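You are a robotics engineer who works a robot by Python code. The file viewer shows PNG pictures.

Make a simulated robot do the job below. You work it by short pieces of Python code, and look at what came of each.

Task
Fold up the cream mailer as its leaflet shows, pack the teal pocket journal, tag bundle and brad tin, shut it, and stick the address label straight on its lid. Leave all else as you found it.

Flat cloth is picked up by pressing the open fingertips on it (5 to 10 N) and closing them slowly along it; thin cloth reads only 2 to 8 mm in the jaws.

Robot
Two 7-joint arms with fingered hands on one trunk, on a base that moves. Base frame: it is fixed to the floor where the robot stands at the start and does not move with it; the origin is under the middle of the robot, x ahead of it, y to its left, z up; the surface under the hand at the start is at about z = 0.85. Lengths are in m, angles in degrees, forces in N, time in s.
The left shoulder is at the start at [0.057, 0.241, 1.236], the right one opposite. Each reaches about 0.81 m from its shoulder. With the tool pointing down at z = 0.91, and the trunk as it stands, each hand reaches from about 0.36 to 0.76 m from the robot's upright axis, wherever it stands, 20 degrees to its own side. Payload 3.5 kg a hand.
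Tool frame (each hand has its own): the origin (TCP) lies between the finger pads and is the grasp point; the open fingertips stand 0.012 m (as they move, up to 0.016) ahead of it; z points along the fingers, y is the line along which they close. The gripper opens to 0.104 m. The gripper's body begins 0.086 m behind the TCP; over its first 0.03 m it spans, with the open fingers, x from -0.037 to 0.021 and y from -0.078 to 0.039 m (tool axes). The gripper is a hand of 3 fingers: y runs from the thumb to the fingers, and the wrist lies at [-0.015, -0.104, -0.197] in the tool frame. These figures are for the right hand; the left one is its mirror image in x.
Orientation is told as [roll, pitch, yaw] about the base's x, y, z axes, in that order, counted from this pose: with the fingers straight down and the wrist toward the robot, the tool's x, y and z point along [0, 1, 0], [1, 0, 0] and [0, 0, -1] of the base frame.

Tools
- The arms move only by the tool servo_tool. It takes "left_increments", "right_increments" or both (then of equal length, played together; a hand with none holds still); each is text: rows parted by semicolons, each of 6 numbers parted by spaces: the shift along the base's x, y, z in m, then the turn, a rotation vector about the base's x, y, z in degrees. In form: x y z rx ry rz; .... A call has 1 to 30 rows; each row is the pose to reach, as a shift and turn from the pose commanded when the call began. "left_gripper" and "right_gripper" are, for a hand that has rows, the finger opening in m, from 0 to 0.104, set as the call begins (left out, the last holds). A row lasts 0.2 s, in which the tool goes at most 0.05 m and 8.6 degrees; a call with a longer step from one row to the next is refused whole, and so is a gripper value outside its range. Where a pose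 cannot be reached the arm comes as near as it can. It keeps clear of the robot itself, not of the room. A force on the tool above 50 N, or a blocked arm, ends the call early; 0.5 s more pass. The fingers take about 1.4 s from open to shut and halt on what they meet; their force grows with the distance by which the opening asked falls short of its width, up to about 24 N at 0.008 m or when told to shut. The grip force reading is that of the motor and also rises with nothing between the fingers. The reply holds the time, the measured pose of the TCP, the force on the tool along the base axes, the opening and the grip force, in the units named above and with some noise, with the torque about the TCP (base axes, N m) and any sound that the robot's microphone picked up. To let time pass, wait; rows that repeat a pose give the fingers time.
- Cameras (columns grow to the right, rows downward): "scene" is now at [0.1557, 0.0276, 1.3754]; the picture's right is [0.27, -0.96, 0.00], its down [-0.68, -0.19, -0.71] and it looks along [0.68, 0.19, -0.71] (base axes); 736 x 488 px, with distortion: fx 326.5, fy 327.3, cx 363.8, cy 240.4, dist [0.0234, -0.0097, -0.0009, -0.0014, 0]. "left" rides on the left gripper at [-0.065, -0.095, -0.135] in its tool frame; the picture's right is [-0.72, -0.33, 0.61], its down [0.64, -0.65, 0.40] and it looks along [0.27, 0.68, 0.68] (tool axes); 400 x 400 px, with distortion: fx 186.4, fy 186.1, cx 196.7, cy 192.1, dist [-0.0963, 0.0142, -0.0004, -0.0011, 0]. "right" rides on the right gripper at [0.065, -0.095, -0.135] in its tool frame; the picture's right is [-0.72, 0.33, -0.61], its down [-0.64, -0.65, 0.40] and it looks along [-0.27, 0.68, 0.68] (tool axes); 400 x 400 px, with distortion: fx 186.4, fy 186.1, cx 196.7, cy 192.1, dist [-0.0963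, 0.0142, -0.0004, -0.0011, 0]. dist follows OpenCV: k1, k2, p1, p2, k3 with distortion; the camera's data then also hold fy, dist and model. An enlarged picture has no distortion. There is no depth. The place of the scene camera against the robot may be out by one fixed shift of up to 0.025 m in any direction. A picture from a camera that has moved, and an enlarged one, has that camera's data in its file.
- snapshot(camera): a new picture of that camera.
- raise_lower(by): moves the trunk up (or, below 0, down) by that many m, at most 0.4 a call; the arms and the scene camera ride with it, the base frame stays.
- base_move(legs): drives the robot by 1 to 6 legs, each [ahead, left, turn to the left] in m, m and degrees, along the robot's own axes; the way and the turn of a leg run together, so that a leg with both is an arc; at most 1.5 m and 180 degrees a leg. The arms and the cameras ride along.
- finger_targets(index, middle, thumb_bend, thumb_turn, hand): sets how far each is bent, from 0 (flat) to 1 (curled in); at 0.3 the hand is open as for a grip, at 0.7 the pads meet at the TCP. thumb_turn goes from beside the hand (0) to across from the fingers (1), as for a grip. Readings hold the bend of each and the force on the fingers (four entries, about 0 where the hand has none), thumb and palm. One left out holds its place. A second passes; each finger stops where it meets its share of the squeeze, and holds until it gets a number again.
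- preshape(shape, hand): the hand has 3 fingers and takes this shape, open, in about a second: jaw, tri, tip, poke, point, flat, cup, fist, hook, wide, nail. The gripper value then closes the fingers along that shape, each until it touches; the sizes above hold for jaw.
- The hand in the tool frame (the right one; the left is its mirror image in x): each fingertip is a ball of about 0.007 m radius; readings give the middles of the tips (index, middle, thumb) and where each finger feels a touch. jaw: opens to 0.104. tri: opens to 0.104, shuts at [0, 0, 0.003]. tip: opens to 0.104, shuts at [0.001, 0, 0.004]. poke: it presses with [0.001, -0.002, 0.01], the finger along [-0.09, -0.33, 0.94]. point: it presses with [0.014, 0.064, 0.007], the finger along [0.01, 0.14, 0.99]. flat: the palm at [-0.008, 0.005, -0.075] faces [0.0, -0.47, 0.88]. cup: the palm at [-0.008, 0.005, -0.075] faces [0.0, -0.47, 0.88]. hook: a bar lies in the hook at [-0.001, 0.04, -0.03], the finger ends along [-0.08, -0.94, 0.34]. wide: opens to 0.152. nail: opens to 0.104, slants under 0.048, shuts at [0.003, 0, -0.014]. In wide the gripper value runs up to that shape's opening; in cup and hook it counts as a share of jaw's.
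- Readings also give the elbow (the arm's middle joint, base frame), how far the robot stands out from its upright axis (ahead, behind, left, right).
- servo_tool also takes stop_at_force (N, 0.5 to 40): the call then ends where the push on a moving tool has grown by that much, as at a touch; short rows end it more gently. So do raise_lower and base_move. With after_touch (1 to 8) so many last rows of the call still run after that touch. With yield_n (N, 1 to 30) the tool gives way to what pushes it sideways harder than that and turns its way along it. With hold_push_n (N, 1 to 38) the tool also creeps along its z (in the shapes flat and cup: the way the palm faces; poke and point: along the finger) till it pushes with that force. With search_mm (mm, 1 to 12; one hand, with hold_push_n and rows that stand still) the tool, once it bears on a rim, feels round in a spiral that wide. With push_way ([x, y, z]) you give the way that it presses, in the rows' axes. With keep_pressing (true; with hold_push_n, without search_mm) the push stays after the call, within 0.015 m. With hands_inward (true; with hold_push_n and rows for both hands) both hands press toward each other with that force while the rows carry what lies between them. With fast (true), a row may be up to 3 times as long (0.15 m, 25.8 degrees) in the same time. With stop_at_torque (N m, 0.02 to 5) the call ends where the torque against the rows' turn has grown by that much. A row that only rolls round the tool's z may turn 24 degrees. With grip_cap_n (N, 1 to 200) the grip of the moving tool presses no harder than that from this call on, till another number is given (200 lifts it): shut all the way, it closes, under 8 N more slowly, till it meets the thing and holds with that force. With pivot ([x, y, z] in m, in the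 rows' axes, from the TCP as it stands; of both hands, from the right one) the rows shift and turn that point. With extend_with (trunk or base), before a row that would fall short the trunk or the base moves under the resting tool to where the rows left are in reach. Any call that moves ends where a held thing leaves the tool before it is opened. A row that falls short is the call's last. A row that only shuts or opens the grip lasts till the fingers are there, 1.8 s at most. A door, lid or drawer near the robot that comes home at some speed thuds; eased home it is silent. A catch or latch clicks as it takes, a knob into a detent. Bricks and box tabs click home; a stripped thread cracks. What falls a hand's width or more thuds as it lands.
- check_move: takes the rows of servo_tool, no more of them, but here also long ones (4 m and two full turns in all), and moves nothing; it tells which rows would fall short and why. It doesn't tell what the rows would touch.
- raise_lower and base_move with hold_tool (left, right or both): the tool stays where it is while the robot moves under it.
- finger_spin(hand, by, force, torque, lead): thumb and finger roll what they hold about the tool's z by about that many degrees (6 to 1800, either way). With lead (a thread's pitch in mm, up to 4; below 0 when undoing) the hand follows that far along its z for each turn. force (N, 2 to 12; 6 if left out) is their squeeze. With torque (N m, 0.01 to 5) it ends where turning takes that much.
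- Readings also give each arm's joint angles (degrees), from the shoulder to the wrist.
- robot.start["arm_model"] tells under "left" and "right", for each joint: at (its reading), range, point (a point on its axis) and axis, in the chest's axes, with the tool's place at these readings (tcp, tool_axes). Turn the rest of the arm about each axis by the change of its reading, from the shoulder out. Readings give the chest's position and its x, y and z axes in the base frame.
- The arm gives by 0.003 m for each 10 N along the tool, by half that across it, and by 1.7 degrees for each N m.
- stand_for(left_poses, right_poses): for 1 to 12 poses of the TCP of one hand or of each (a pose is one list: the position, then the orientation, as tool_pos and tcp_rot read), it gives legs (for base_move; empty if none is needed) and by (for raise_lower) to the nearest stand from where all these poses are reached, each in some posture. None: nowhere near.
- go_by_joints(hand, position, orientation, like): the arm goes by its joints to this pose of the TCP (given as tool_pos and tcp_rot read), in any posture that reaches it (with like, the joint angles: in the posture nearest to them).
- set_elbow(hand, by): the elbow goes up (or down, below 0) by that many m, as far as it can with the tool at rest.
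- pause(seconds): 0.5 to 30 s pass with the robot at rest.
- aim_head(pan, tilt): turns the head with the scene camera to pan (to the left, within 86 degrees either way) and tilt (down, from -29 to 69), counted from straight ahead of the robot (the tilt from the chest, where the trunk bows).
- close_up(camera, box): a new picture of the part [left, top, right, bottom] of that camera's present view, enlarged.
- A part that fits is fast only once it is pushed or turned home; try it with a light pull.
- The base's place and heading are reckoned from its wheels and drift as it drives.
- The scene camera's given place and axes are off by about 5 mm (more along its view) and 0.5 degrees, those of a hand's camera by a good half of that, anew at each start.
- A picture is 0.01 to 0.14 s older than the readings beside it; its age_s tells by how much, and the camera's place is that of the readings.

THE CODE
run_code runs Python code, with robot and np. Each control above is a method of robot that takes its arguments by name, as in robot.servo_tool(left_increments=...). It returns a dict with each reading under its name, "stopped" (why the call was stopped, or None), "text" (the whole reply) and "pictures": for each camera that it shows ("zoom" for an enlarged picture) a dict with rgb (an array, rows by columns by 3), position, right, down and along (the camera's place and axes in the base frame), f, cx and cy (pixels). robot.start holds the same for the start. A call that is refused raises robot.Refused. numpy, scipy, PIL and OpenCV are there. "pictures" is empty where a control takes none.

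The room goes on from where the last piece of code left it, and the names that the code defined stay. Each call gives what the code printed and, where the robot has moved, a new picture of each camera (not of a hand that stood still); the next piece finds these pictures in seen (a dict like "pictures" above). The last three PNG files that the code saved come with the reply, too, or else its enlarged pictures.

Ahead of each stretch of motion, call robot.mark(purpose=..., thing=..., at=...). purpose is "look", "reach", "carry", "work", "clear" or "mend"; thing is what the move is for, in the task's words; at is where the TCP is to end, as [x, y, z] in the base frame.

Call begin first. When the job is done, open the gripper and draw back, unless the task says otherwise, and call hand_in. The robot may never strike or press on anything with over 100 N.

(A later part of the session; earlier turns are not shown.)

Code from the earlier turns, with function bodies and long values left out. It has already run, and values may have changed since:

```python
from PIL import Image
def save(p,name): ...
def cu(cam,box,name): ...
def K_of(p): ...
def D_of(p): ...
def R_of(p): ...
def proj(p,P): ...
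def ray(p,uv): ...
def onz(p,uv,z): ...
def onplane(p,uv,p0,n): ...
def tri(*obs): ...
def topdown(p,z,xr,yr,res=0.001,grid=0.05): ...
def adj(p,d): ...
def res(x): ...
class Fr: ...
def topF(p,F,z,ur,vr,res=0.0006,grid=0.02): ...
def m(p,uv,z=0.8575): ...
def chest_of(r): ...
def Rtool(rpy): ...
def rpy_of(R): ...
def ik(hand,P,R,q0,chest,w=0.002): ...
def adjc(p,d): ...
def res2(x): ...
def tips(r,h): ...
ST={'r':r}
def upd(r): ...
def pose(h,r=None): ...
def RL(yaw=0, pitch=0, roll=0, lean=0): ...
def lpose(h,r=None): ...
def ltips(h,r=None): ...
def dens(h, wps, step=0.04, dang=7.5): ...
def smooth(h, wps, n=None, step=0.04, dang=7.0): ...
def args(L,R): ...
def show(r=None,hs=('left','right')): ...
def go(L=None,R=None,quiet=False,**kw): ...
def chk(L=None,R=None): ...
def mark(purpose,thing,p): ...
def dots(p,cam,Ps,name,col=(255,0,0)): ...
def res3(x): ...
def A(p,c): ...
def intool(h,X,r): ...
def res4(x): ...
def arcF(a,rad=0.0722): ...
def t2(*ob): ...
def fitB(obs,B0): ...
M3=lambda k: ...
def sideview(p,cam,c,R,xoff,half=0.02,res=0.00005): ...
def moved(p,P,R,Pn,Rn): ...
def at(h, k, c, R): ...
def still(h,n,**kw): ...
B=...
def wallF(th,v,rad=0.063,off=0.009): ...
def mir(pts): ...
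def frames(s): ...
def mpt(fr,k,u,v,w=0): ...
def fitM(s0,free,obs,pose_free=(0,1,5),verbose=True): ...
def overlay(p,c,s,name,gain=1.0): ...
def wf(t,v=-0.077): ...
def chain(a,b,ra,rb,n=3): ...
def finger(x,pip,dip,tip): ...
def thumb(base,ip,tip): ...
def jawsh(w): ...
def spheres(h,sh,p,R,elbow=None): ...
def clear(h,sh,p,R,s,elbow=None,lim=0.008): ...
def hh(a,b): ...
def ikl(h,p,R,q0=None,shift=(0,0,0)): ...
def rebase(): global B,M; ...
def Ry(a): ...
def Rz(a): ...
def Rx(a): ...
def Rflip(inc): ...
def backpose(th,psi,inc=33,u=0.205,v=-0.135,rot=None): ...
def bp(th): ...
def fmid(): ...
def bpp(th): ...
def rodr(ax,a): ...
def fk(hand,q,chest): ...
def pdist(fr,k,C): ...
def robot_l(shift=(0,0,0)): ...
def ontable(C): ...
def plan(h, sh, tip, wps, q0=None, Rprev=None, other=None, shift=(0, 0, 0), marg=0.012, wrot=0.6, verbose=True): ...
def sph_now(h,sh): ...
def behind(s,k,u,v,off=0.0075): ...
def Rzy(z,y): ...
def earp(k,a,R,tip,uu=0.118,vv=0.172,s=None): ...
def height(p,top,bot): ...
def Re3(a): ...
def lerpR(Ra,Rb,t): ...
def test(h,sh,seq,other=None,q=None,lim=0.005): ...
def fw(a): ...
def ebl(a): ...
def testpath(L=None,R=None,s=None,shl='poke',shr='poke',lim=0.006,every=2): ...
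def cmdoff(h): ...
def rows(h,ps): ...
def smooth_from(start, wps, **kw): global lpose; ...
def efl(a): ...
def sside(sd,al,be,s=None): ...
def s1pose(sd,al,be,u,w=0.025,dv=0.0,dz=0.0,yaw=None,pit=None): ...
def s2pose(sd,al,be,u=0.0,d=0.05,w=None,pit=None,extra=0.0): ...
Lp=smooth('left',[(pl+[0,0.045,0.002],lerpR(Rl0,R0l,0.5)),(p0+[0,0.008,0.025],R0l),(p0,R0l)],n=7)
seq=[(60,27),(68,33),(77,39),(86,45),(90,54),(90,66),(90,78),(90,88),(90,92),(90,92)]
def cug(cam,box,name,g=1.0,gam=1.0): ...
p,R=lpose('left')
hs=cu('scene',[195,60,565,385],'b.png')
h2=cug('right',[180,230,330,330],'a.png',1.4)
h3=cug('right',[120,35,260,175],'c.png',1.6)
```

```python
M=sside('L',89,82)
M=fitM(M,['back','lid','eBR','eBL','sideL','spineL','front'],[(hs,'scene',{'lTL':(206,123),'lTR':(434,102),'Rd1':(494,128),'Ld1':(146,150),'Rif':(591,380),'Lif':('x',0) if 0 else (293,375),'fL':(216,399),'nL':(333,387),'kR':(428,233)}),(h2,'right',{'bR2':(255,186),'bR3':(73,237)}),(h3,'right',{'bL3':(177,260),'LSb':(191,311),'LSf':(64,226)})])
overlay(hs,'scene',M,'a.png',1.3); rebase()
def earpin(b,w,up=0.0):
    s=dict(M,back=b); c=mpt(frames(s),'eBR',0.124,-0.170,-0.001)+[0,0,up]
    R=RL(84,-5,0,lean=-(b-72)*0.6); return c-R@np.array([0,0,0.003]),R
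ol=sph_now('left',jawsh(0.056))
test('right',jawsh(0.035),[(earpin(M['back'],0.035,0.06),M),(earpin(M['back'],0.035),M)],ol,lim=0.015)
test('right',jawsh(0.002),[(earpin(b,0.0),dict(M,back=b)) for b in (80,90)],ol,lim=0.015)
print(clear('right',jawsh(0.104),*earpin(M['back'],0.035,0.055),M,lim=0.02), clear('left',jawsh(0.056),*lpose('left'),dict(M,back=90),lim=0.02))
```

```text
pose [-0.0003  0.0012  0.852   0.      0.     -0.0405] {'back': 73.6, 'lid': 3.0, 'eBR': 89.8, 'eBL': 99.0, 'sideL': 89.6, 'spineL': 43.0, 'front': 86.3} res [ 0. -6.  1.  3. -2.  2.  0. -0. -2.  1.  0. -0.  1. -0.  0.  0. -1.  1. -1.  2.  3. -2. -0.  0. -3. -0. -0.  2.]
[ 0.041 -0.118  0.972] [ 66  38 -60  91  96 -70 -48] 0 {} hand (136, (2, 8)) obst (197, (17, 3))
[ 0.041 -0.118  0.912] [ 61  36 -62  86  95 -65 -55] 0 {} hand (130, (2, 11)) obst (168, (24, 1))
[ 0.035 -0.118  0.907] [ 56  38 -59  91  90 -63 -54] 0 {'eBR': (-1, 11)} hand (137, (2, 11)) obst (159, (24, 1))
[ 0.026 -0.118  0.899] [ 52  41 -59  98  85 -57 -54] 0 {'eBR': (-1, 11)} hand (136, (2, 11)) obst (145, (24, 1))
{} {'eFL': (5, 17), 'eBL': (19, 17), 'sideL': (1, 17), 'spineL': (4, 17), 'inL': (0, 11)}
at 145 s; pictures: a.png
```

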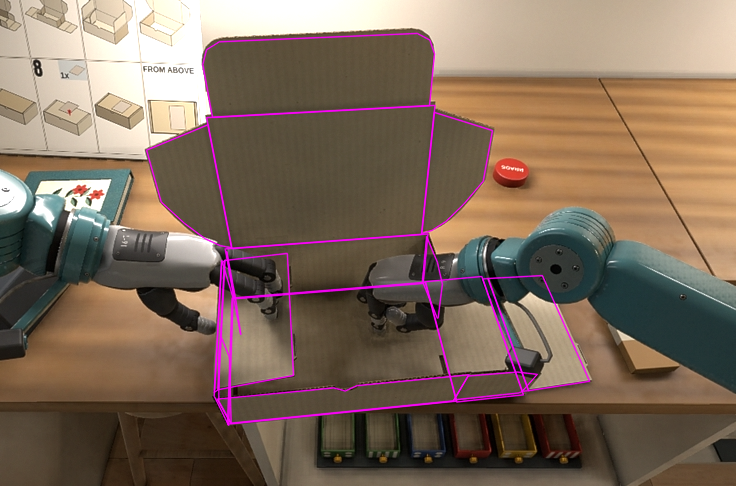

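```python
b0=M['back']
def earpin(b,up=0.0):
    s=dict(M,back=b); c=mpt(frames(s),'eBR',0.124,-0.170,-0.001)+[0,0,up]
    R=RL(84,-5,0,lean=-(b-b0)+2); return c-R@np.array([0,0,0.003]),R
pr,Rr0=lpose('right'); pa,Ra=earpin(b0,0.052)
Rp=smooth('right',[(pr+[0,0,0.075],Rr0),(pa+[0,0.02,0],Ra),(pa,Ra)]); testpath(R=Rp,shl=jawsh(0.056))
mark('mend','cream mailer',earpin(b0)[0])
go(R=Rp)
upd(robot.preshape(shape='jaw',hand='right'))
go(R=smooth('right',[earpin(b0)],n=6),right_gripper=0.03)
h2=cug('right',[130,130,300,300],'a.png',1.4)
r=still('right',1,right_gripper=0.0,grip_cap_n=12)
r=go(R=[earpin(b) for b in (76,79,82,85,88,90,91,91)]); show()
hs=cu('scene',[195,60,565,385],'b.png'); h3=cug('right',[60,0,300,240],'c.png',1.6)
```

```text
rows 7 flags 0
t 146.9 stopped None []
  right [ 0.0409 -0.1191  0.9639] rpy [ 1.9 -4.1 84.1] F [-0.1  0.5 -0.2] w 0.0 ff [0.0, 0.0, 0.0, 0.1, 0.0, 0.0] q [ 64.  35. -57.  88.  95. -74. -48.]
t 149.5 stopped None []
  right [ 0.0408 -0.1176  0.9128] rpy [ 2.4 -4.7 84. ] F [ 0.3  1.  -0.5] w 0.0301 ff [0.1, 0.0, 0.1, 0.0, 0.0, 0.0] q [ 60.  33. -58.  83.  94. -71. -54.]
t 151.0 stopped None []
  right [ 0.0407 -0.1177  0.9126] rpy [ 2.4 -4.6 84. ] F [ 0.2 -0.9 -0.6] w 0.0001 ff [4.2, 2.8, 0.0, 0.1, 6.7, 0.0] q [ 60.  33. -58.  83.  94. -71. -54.]
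t 152.7 stopped None []
  right [ 0.0258 -0.1171  0.8992] rpy [-15.9  -6.3  85.7] F [0.1 0.3 3.2] w 0.0001 ff [7.4, 3.7, 0.0, 0.0, 11.1, 0.1] q [ 51.  43. -58. 102.  82. -53. -55.]
t 152.7 stopped None []
  left [-0.0013  0.0992  0.931 ] rpy [ -0.2 -24.3 -90. ] F [-1.   0.   1.3] w 0.056 ff [0.0, 1.0, 0.1, 0.1, 0.0, 0.1] q [  92.   52. -117.  104.  -17.   25.   82.]
  right [ 0.0258 -0.1171  0.8992] rpy [-15.9  -6.3  85.7] F [0.1 0.3 3.2] w 0.0001 ff [7.4, 3.7, 0.0, 0.0, 11.1, 0.1] q [ 51.  43. -58. 102.  82. -53. -55.]
at 153 s; pictures: scene, right, a.png, b.png, c.png
```

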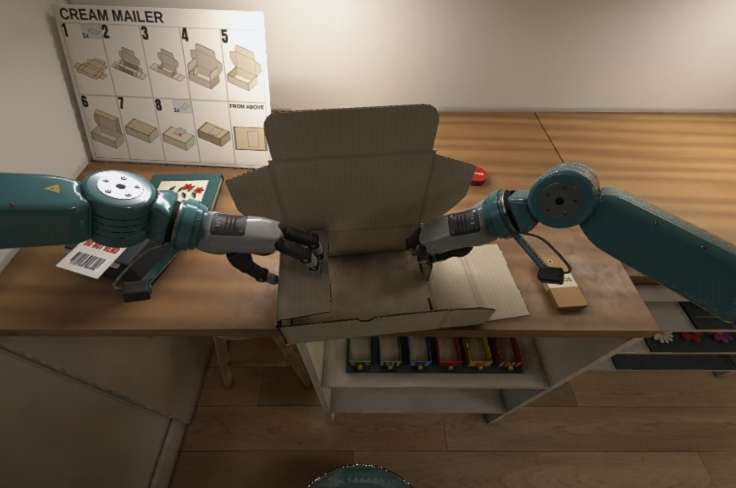

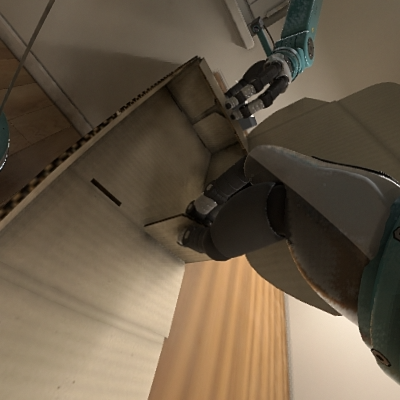

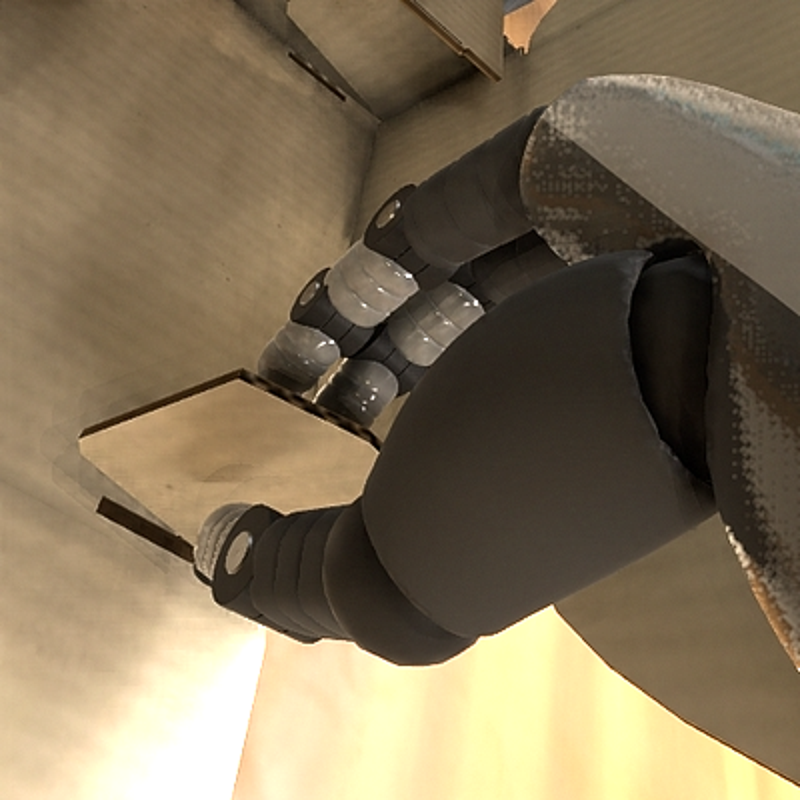

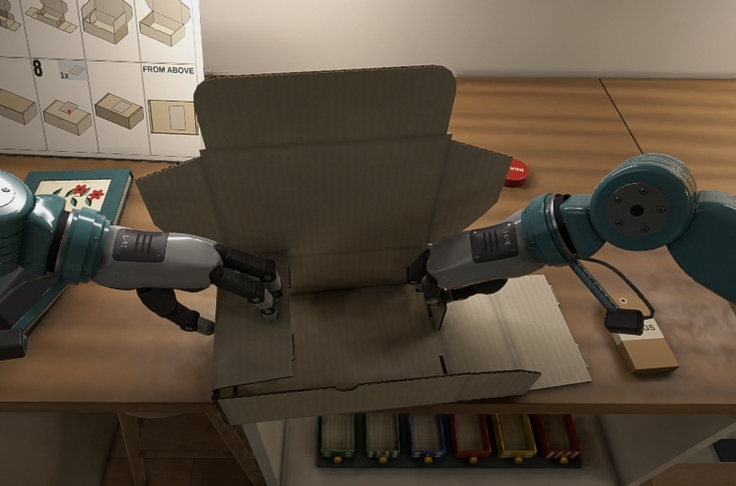

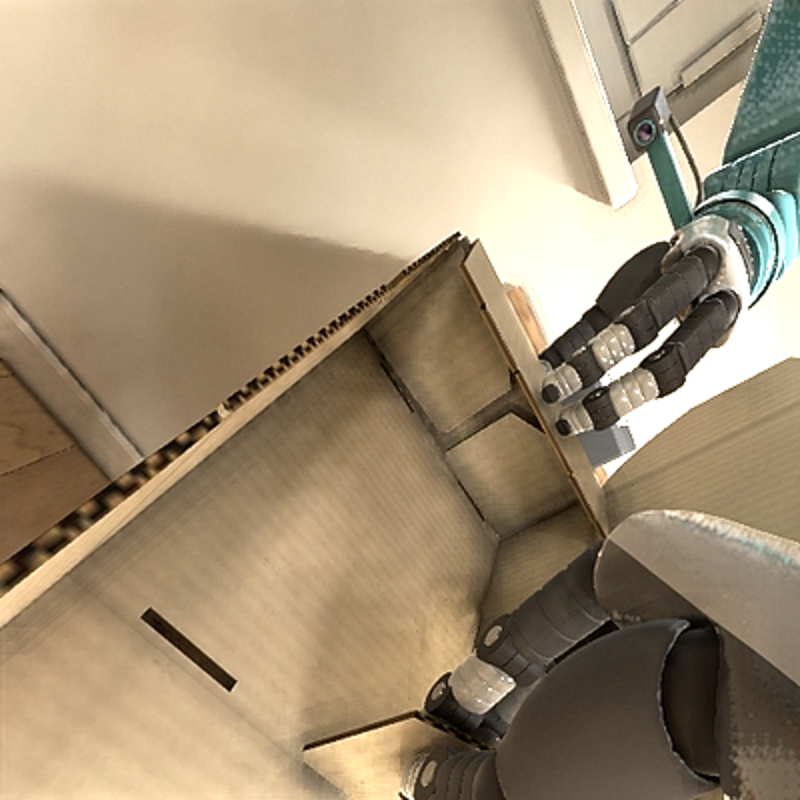

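```python
M['back']=90; M['eBL']=92
mark('work','cream mailer',s2pose('L',90,180)[0][0])
def roll(sd,steps,w0,lim=9):
    h='left' if sd=='L' else 'right'; w=w0
    for bs in steps:
        ps=[s2pose(sd,90,b)[0] for b in bs]; kw={h+'_gripper':round(float(w),4)} if w else {}
        r=go(**{('L' if sd=='L' else 'R'):dens(h,ps)},**kw); w=s2pose(sd,90,bs[-1])[1]
        if max(r[h+'_finger forces'])>lim or r['stopped']: print('high force, stop'); break
    return w
w=roll('L',[(91,100,112),(122,132),(141,150)],None); print(w,ltips('left'))
h3=cug('right',[130,40,290,200],'c.png',1.6); h0=cug('scene',[250,215,370,345],'b.png',1.5)
```

```text
t 153.8 stopped None []
  left [-0.0021  0.0968  0.9102] rpy [  0.1 -16.9 -89.9] F [ 0.7 -0.5  0.9] w 0.0557 ff [0.1, 1.8, 0.0, 0.0, 0.0, 0.0] q [  98.   46. -126.  105.  -21.   19.   89.]
t 154.7 stopped None []
  left [-0.0028  0.1017  0.8994] rpy [ -0.3 -11.6 -89.8] F [ 0.2 -1.1  1.8] w 0.0451 ff [1.4, 0.8, 0.0, 0.1, 0.9, 0.0] q [ 103.   42. -133.  105.  -22.   17.   94.]
t 155.6 stopped None []
  left [-0.0031  0.1054  0.8872] rpy [  0.2  -7.  -89.9] F [ 0.2 -1.4  1.6] w 0.0387 ff [1.4, 0.2, 0.0, 0.0, 0.0, 0.0] q [ 106.   37. -138.  105.  -23.   14.   97.]
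0.032980334856409506 [[-0.0093  0.0779  0.8867]
 [ 0.0076  0.0766  0.8871]
 [-0.0033  0.1297  0.881 ]]
at 156 s; pictures: scene, left, c.png, b.png
```

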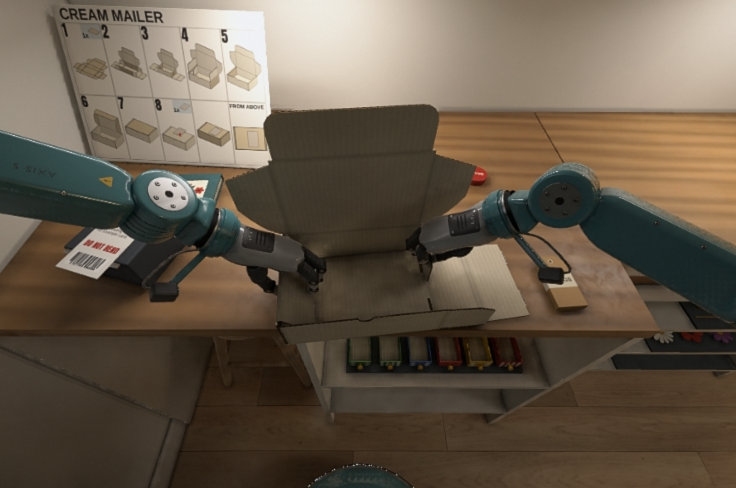

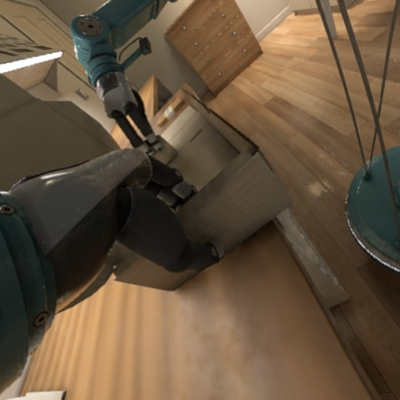

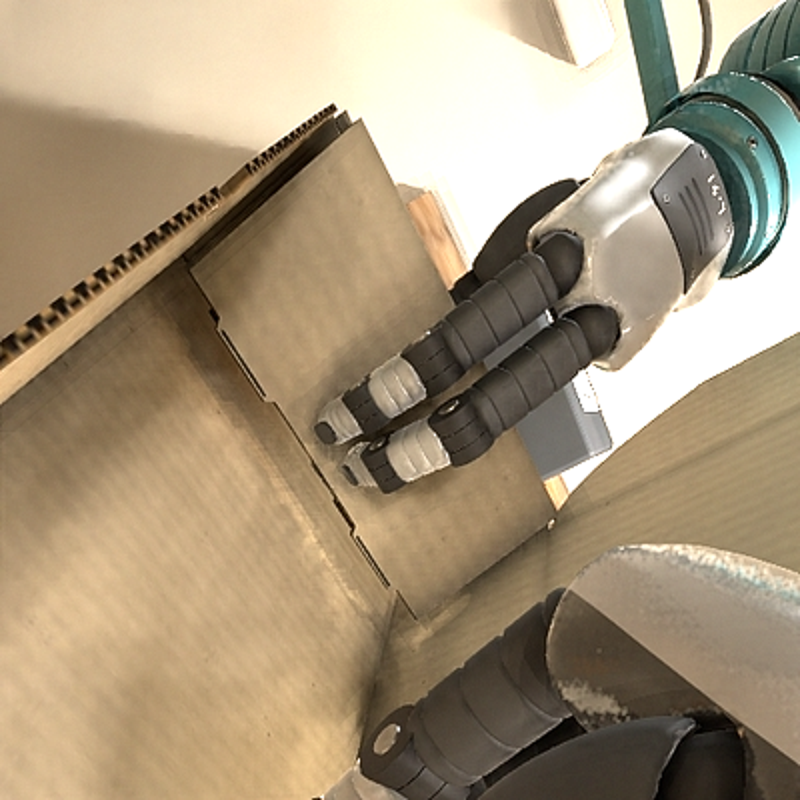

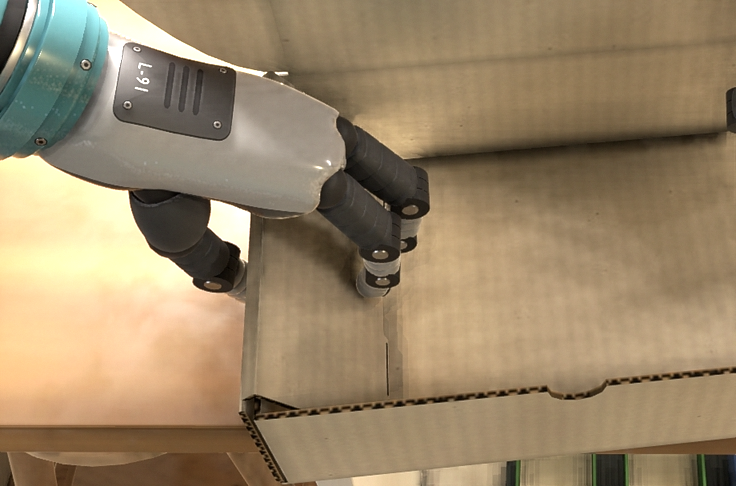

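```python
w=roll('L',[(158,165),(173,180)],w); print(w,ltips('left'))
h3=cug('right',[130,40,290,200],'a.png',1.6)
r=still('left',4,left_gripper=0.005,grip_cap_n=14); print(r['text'][:300]); print([l for l in r['text'].split('\n') if not l.startswith(('left_','right_'))]); print(ltips('left'))
h3=cug('right',[130,40,290,200],'c.png',1.6); h0=cug('scene',[250,215,370,345],'b.png',1.5)
```

```text
t 156.3 stopped stopped in row 2 (left hand): the held thing left the tool; the commanded pose is now the measured one []
  left [-0.0033  0.1057  0.8869] rpy [  0.2  -7.  -89.9] F [0.6 0.1 0.9] w 0.0369 ff [1.4, 0.4, 0.1, 0.1, 2.4, 0.1] q [ 106.   37. -138.  105.  -23.   14.   97.]
high force, stop
0.0217606746622334 [[-0.0098  0.0815  0.8873]
 [ 0.0078  0.0799  0.8862]
 [-0.0035  0.1274  0.8821]]
t 158.0 stopped None []
  left [-0.0033  0.1058  0.887 ] rpy [  0.2  -6.9 -89.9] F [-0.2  2.7  0.4] w 0.015 ff [4.7, 1.4, 0.0, 0.0, 8.2, 0.0] q [ 106.   37. -138.  105.  -23.   14.   97.]
t: 158.0
left_tool_pos: [0.466, 0.1252, 0.887]
left_tcp_rot: [0.2, -6.9, -60.5]
left_wrist_force: [-1.5, 2.2, 0.4]
left_mean force: [-1.11, 1.28, 0.01]
left_ft_torque: [0.04, -0.01, -0.01]
left_width: 0.015
left_grasp_force: 13.9
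left_shape: jaw
left_bend: [0.68, 0.67, 0.65, 1.0]
left_finger forces:
['t: 158.0', "left joints allow a turn about the tool's z of: [280.0, -170.0]", 'trunk travel left (down, up): [-0.332, 0.422]', 'robot x, y, heading: [0.1297, -0.1421, 23.6]', 'stands out: [0.499, 0.24, 0.485, 0.505]', 'chest position: [0.1581, -0.1268, 1.2379]', 'chest axes: [[0.912, 0.397, -0.1029], [-0.3992, 0.9169, -0.0001], [0.0943, 0.0412, 0.9947]]', 'head pan, tilt: [0.0, 51.9]']
[[-0.0099  0.0947  0.8851]
 [ 0.0081  0.0937  0.8856]
 [-0.0037  0.115   0.8849]]
at 158 s; pictures: scene, left, a.png, c.png, b.png
```

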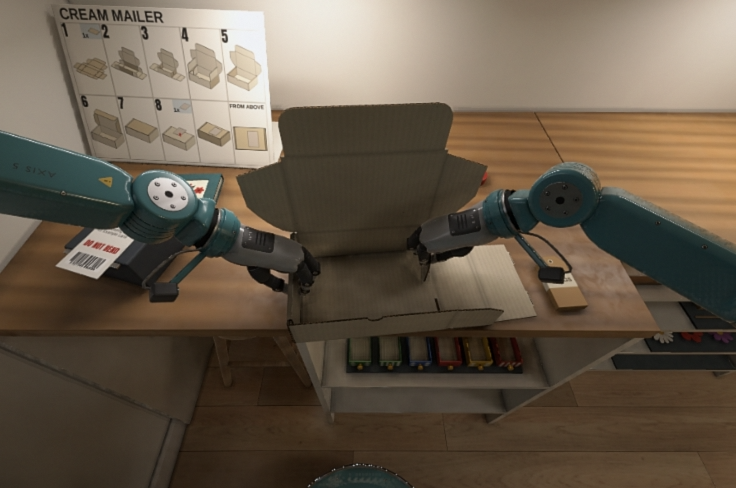

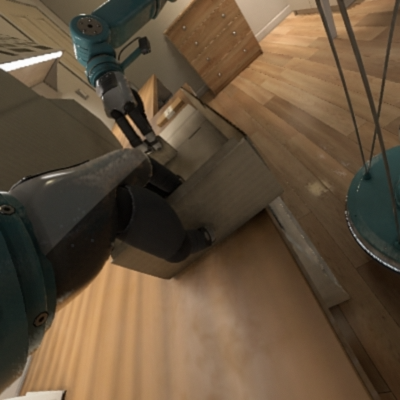

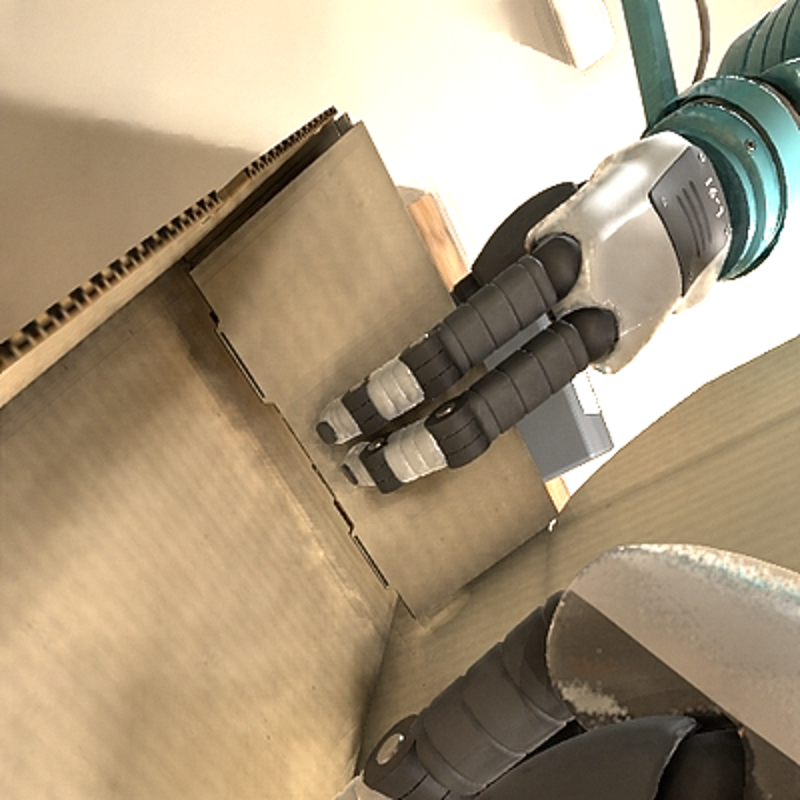

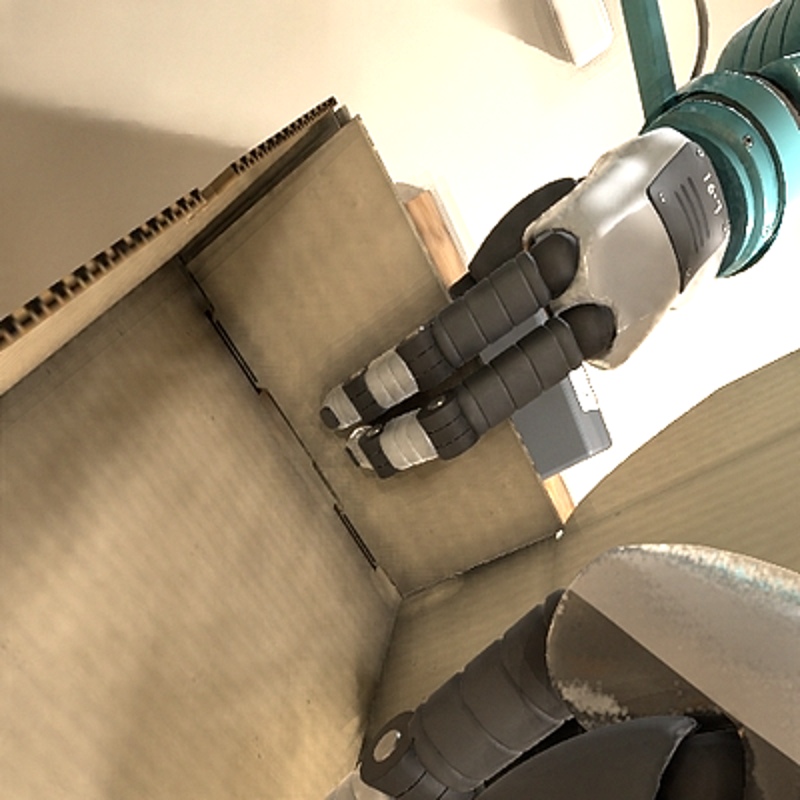

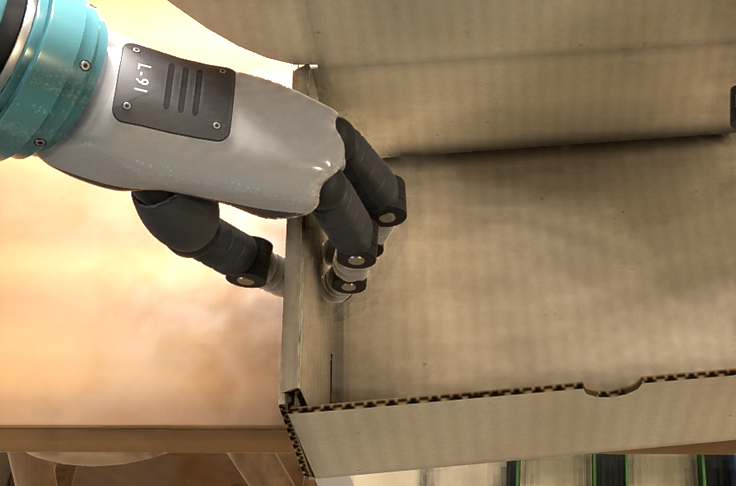

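```python
print(r['text'])
h3=cug('right',[160,85,220,165],'a.png',1.8); h4=cug('right',[120,170,280,300],'b.png',1.6); hs=cu('scene',[195,60,565,385],'c.png')
```

```text
t: 158.0
left_tool_pos: [0.466, 0.1252, 0.887]
left_tcp_rot: [0.2, -6.9, -60.5]
left_wrist_force: [-1.5, 2.2, 0.4]
left_mean force: [-1.11, 1.28, 0.01]
left_ft_torque: [0.04, -0.01, -0.01]
left_width: 0.015
left_grasp_force: 13.9
left_shape: jaw
left_bend: [0.68, 0.67, 0.65, 1.0]
left_finger forces: [4.7, 1.4, 0.0, 0.0, 8.2, 0.0]
left_fingertips: [[-0.0066, 0.0108, 0.0032], [0.0114, 0.0119, 0.0029], [-0.0004, -0.0093, 0.001]]
left_touch: [[-0.0062, 0.0067, 0.0022], [0.011, 0.0061, 0.0024], [-0.0001, -0.0041, 0.0017]]
left_joint angles: [106.1, 37.4, -138.4, 104.7, -23.1, 13.8, 96.8]
left_elbow: [0.2428, 0.3573, 1.2583]
right_tool_pos: [0.6026, -0.0545, 0.8994]
right_tcp_rot: [-15.6, -6.4, 115.1]
right_wrist_force: [1.3, -0.5, 2.6]
right_mean force: [0.85, -0.48, 1.98]
right_ft_torque: [-0.02, 0.0, -0.01]
right_width: 0.0001
right_grasp_force: 12.1
right_shape: jaw
right_bend: [0.7, 0.71, 0.69, 1.0]
right_finger forces: [8.7, 2.4, 0.0, 0.0, 12.1, 0.0]
right_fingertips: [[0.0066, 0.005, 0.0048], [-0.0111, 0.0044, 0.0028], [0.0022, -0.008, 0.0029]]
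right_touch: [[0.0071, 0.0006, 0.0041], [-0.0101, -0.0006, 0.0018], [0.0011, -0.0034, 0.0027]]
right_joint angles: [50.7, 43.3, -58.4, 101.8, 81.7, -53.0, -54.6]
right_elbow: [0.5128, -0.4434, 1.0786]
left joints allow a turn about the tool's z of: [280.0, -170.0]
trunk travel left (down, up): [-0.332, 0.422]
robot x, y, heading: [0.1297, -0.1421, 23.6]
stands out: [0.499, 0.24, 0.485, 0.505]
chest position: [0.1581, -0.1268, 1.2379]
chest axes: [[0.912, 0.397, -0.1029], [-0.3992, 0.9169, -0.0001], [0.0943, 0.0412, 0.9947]]
head pan, tilt: [0.0, 51.9]
at 158 s; pictures: a.png, b.png, c.png
```

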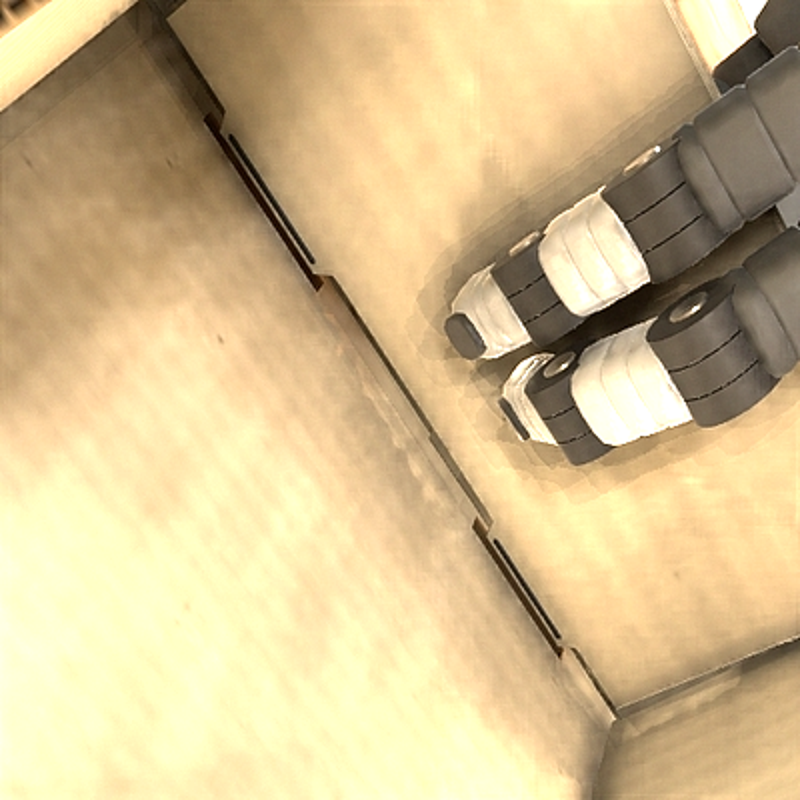

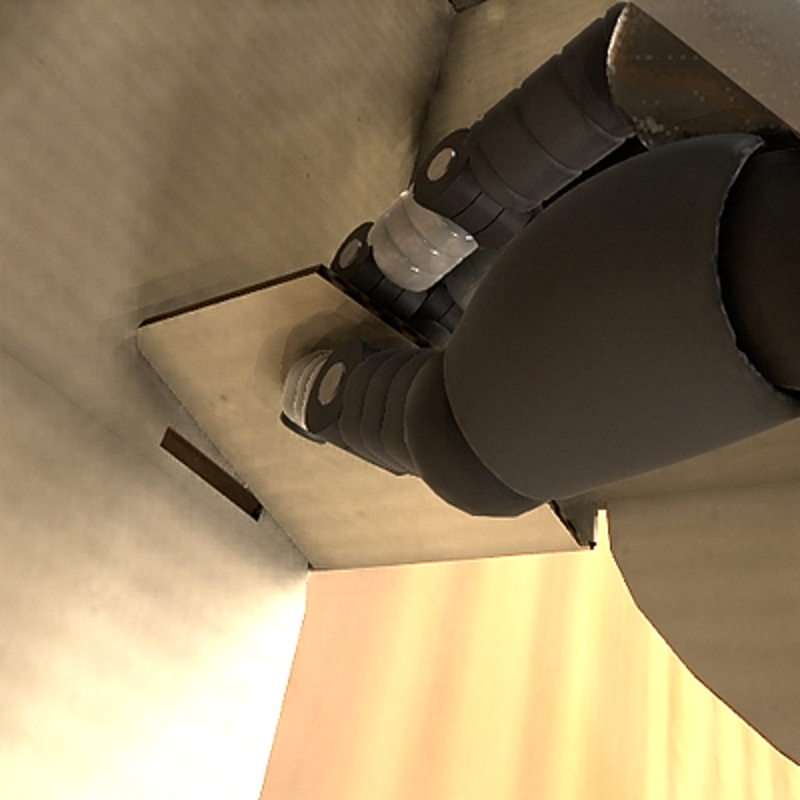

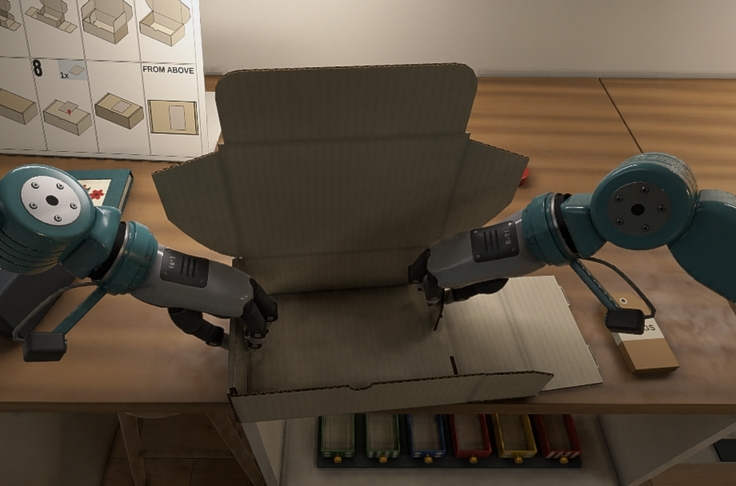

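```python
r=still('left',4,left_gripper=0.0,grip_cap_n=200); print([l for l in r['text'].split('\n') if not l.startswith(('left_','right_'))][:3]); print(r['left_touch'],r['left_grasp_force'])
h3=cug('right',[160,85,220,165],'a.png',1.8)
```

```text
t 159.2 stopped None []
  left [-0.0034  0.1057  0.887 ] rpy [  0.2  -6.9 -89.9] F [-0.9  0.8 -0.3] w 0.0095 ff [11.9, 6.4, 0.0, 0.0, 19.8, 0.0] q [ 106.   37. -138.  105.  -23.   14.   97.]
['t: 159.2', "left joints allow a turn about the tool's z of: [280.0, -170.0]", 'trunk travel left (down, up): [-0.332, 0.422]']
[[-0.004, 0.0062, 0.0031], [0.0118, 0.0061, 0.0022], [0.0006, -0.0016, 0.0022]] 24.2
at 159 s; pictures: scene, left, a.png
```

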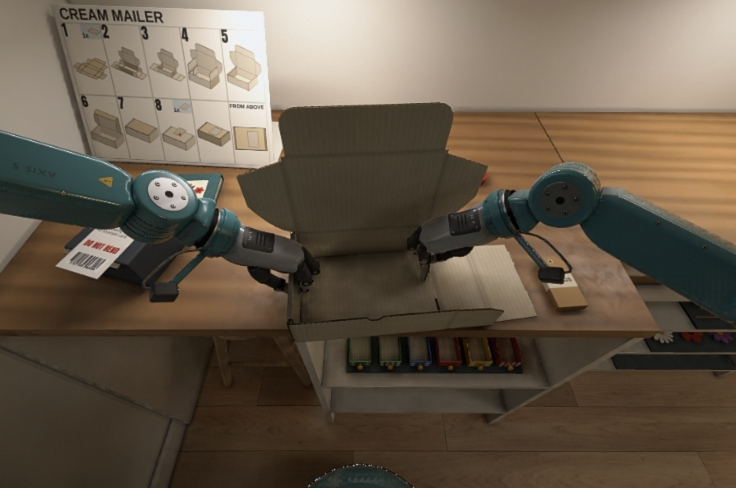

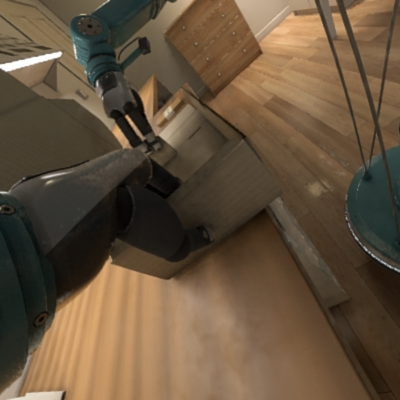

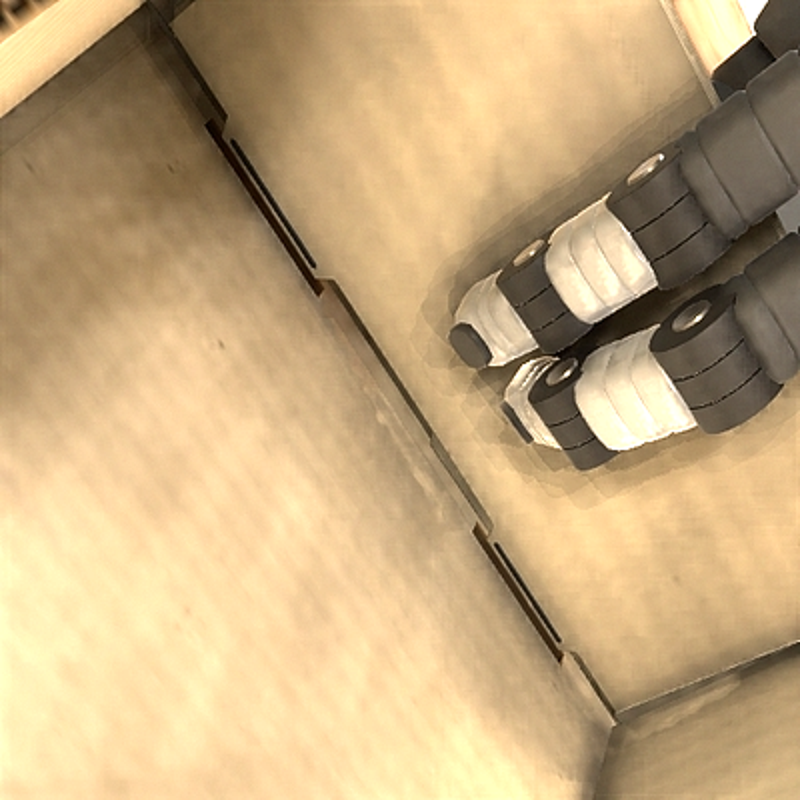

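```python
h0=cug('scene',[275,295,335,345],'a.png',1.8); h3=cug('right',[180,48,220,88],'b.png',1.5); h1=cug('left',[225,135,290,205],'c.png',1.6)
```

```text
at 159 s; pictures: a.png, b.png, c.png
```

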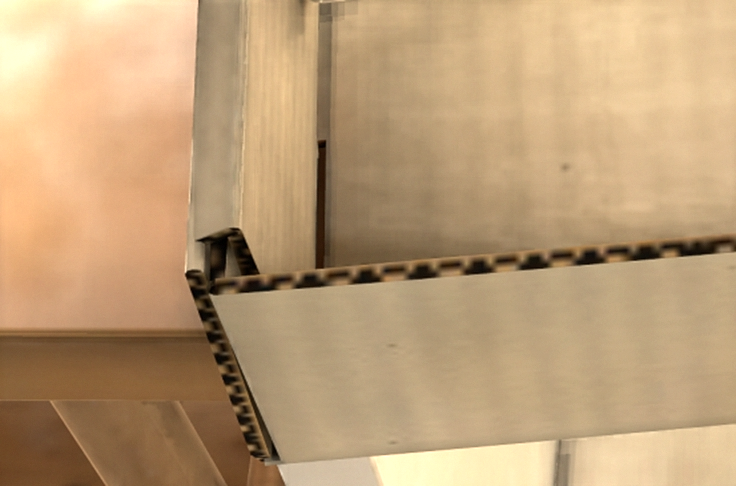

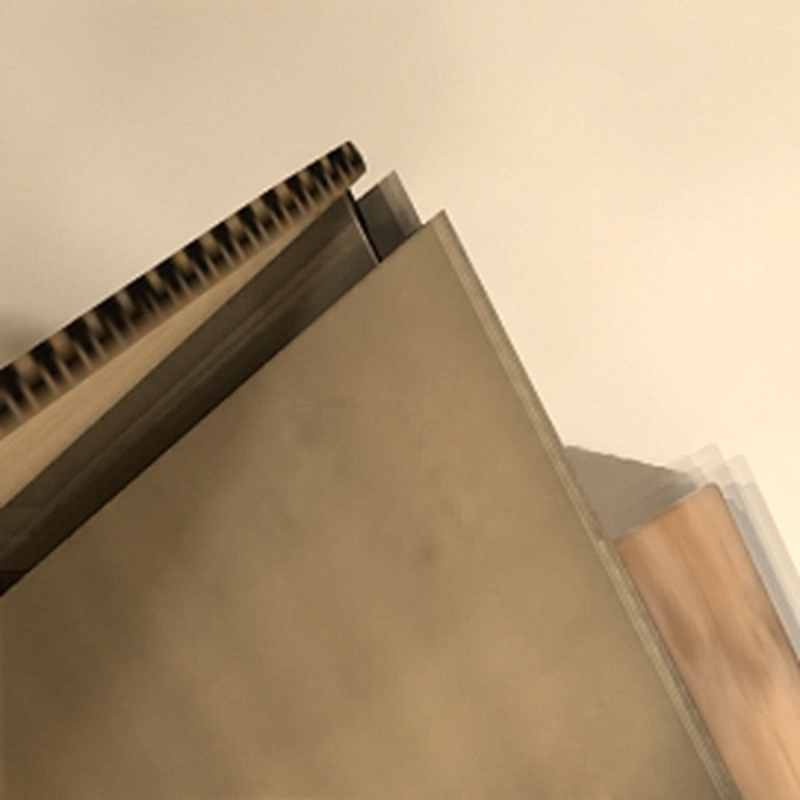

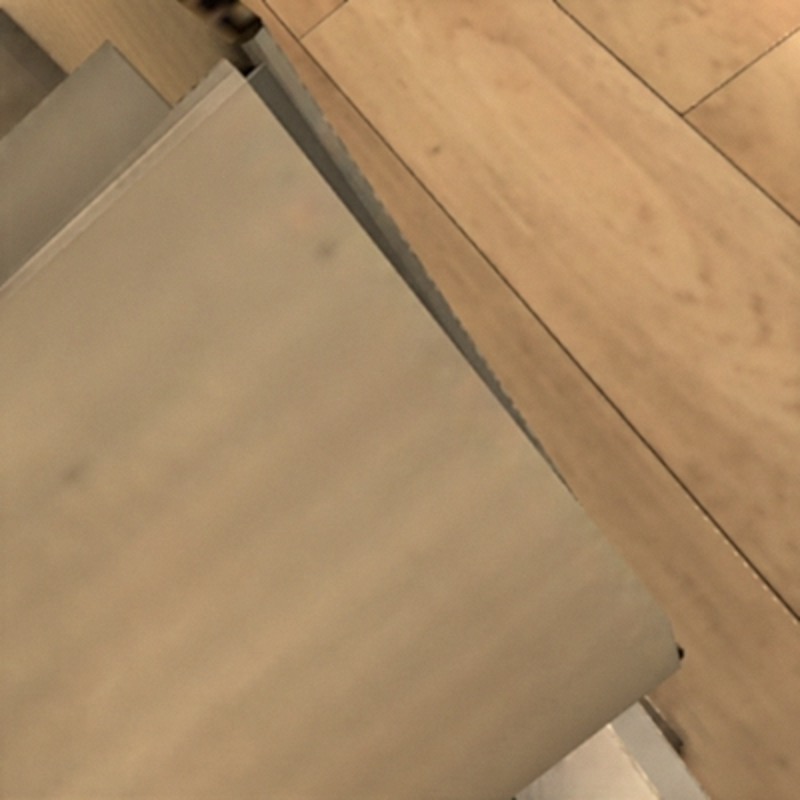

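```python
def snd(r): print([l for l in r['text'].split('\n') if not l.startswith(('left','right','t:','trunk','robot x','stands','chest','head'))])
p,R=lpose('left'); ST['raw']=True
r=go(L=[(p+[0,0,-z],R) for z in (0.003,0.006,0.009,0.011,0.011,0.011)]); ST['raw']=False; snd(r); print(r['left_touch'])
h3=cug('right',[160,85,220,165],'b.png',1.8); h0=cug('scene',[275,295,335,345],'a.png',1.8)
```

```text
t 160.6 stopped None []
  left [-0.003   0.1042  0.8826] rpy [  0.4  -7.  -89.9] F [-2.2  4.3 13. ] w 0.0101 ff [12.2, 7.8, 0.0, 0.0, 24.5, 0.0] q [ 105.   37. -138.  104.  -23.   14.   96.]
[]
[[-0.0037, 0.0056, 0.0034], [0.0106, 0.0055, 0.0015], [0.0006, -0.0038, 0.0027]]
at 161 s; pictures: scene, left, b.png, a.png
```

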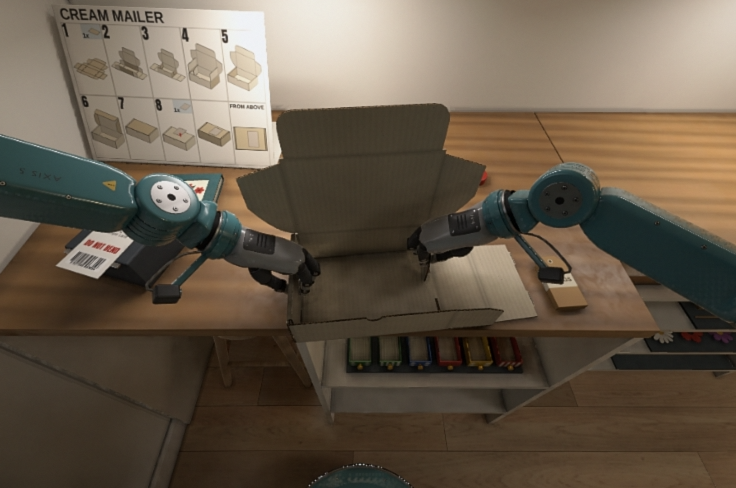

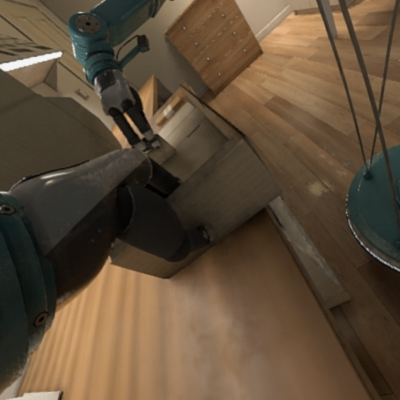

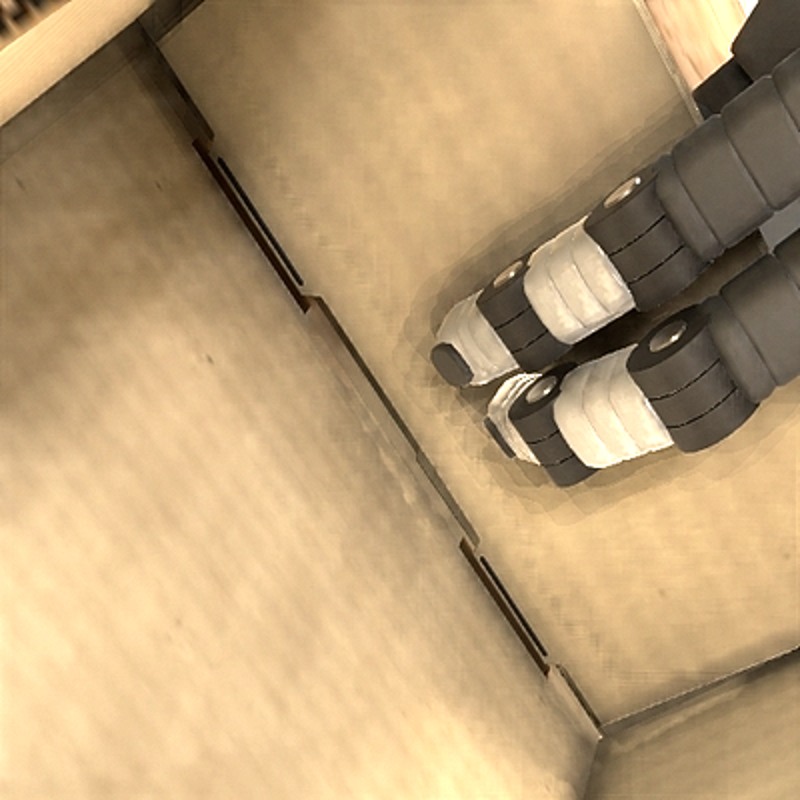

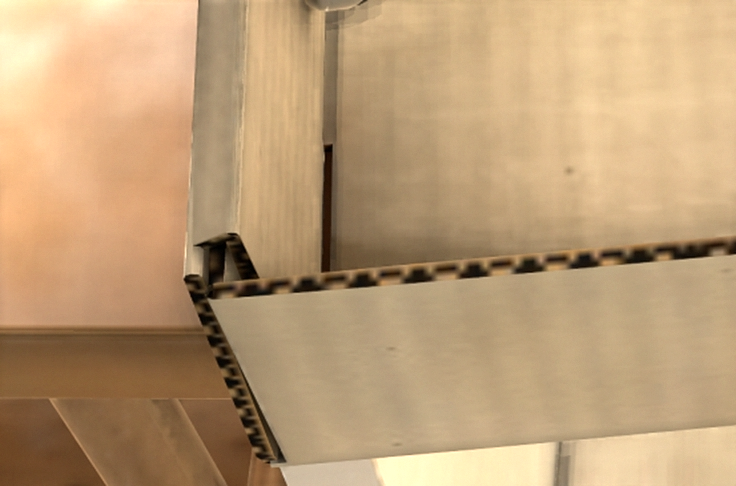

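```python
k0=cug('right',[172,94,196,118],'a.png',1.8); k1=cug('scene',[285,305,315,335],'b.png',2.0); k2=cug('right',[186,124,214,152],'c.png',1.8)
for uv in [(96,71.5),(151.5,156),(230,272),(273,337)]: print(B.l(onz(A(h3,'right'),uv,0.852)))
print(B.l(A(h3,'right')['position']),B.l(A(h0,'scene')['position']))
```

```text
[-0.054   0.1073  0.852 ]
[-0.0207  0.1067  0.852 ]
[0.0322 0.1076 0.852 ]
[0.0654 0.1074 0.852 ]
[-0.0782 -0.2131  0.9997] [-0.2764  0.0278  1.3502]
at 161 s; pictures: a.png, b.png, c.png
```

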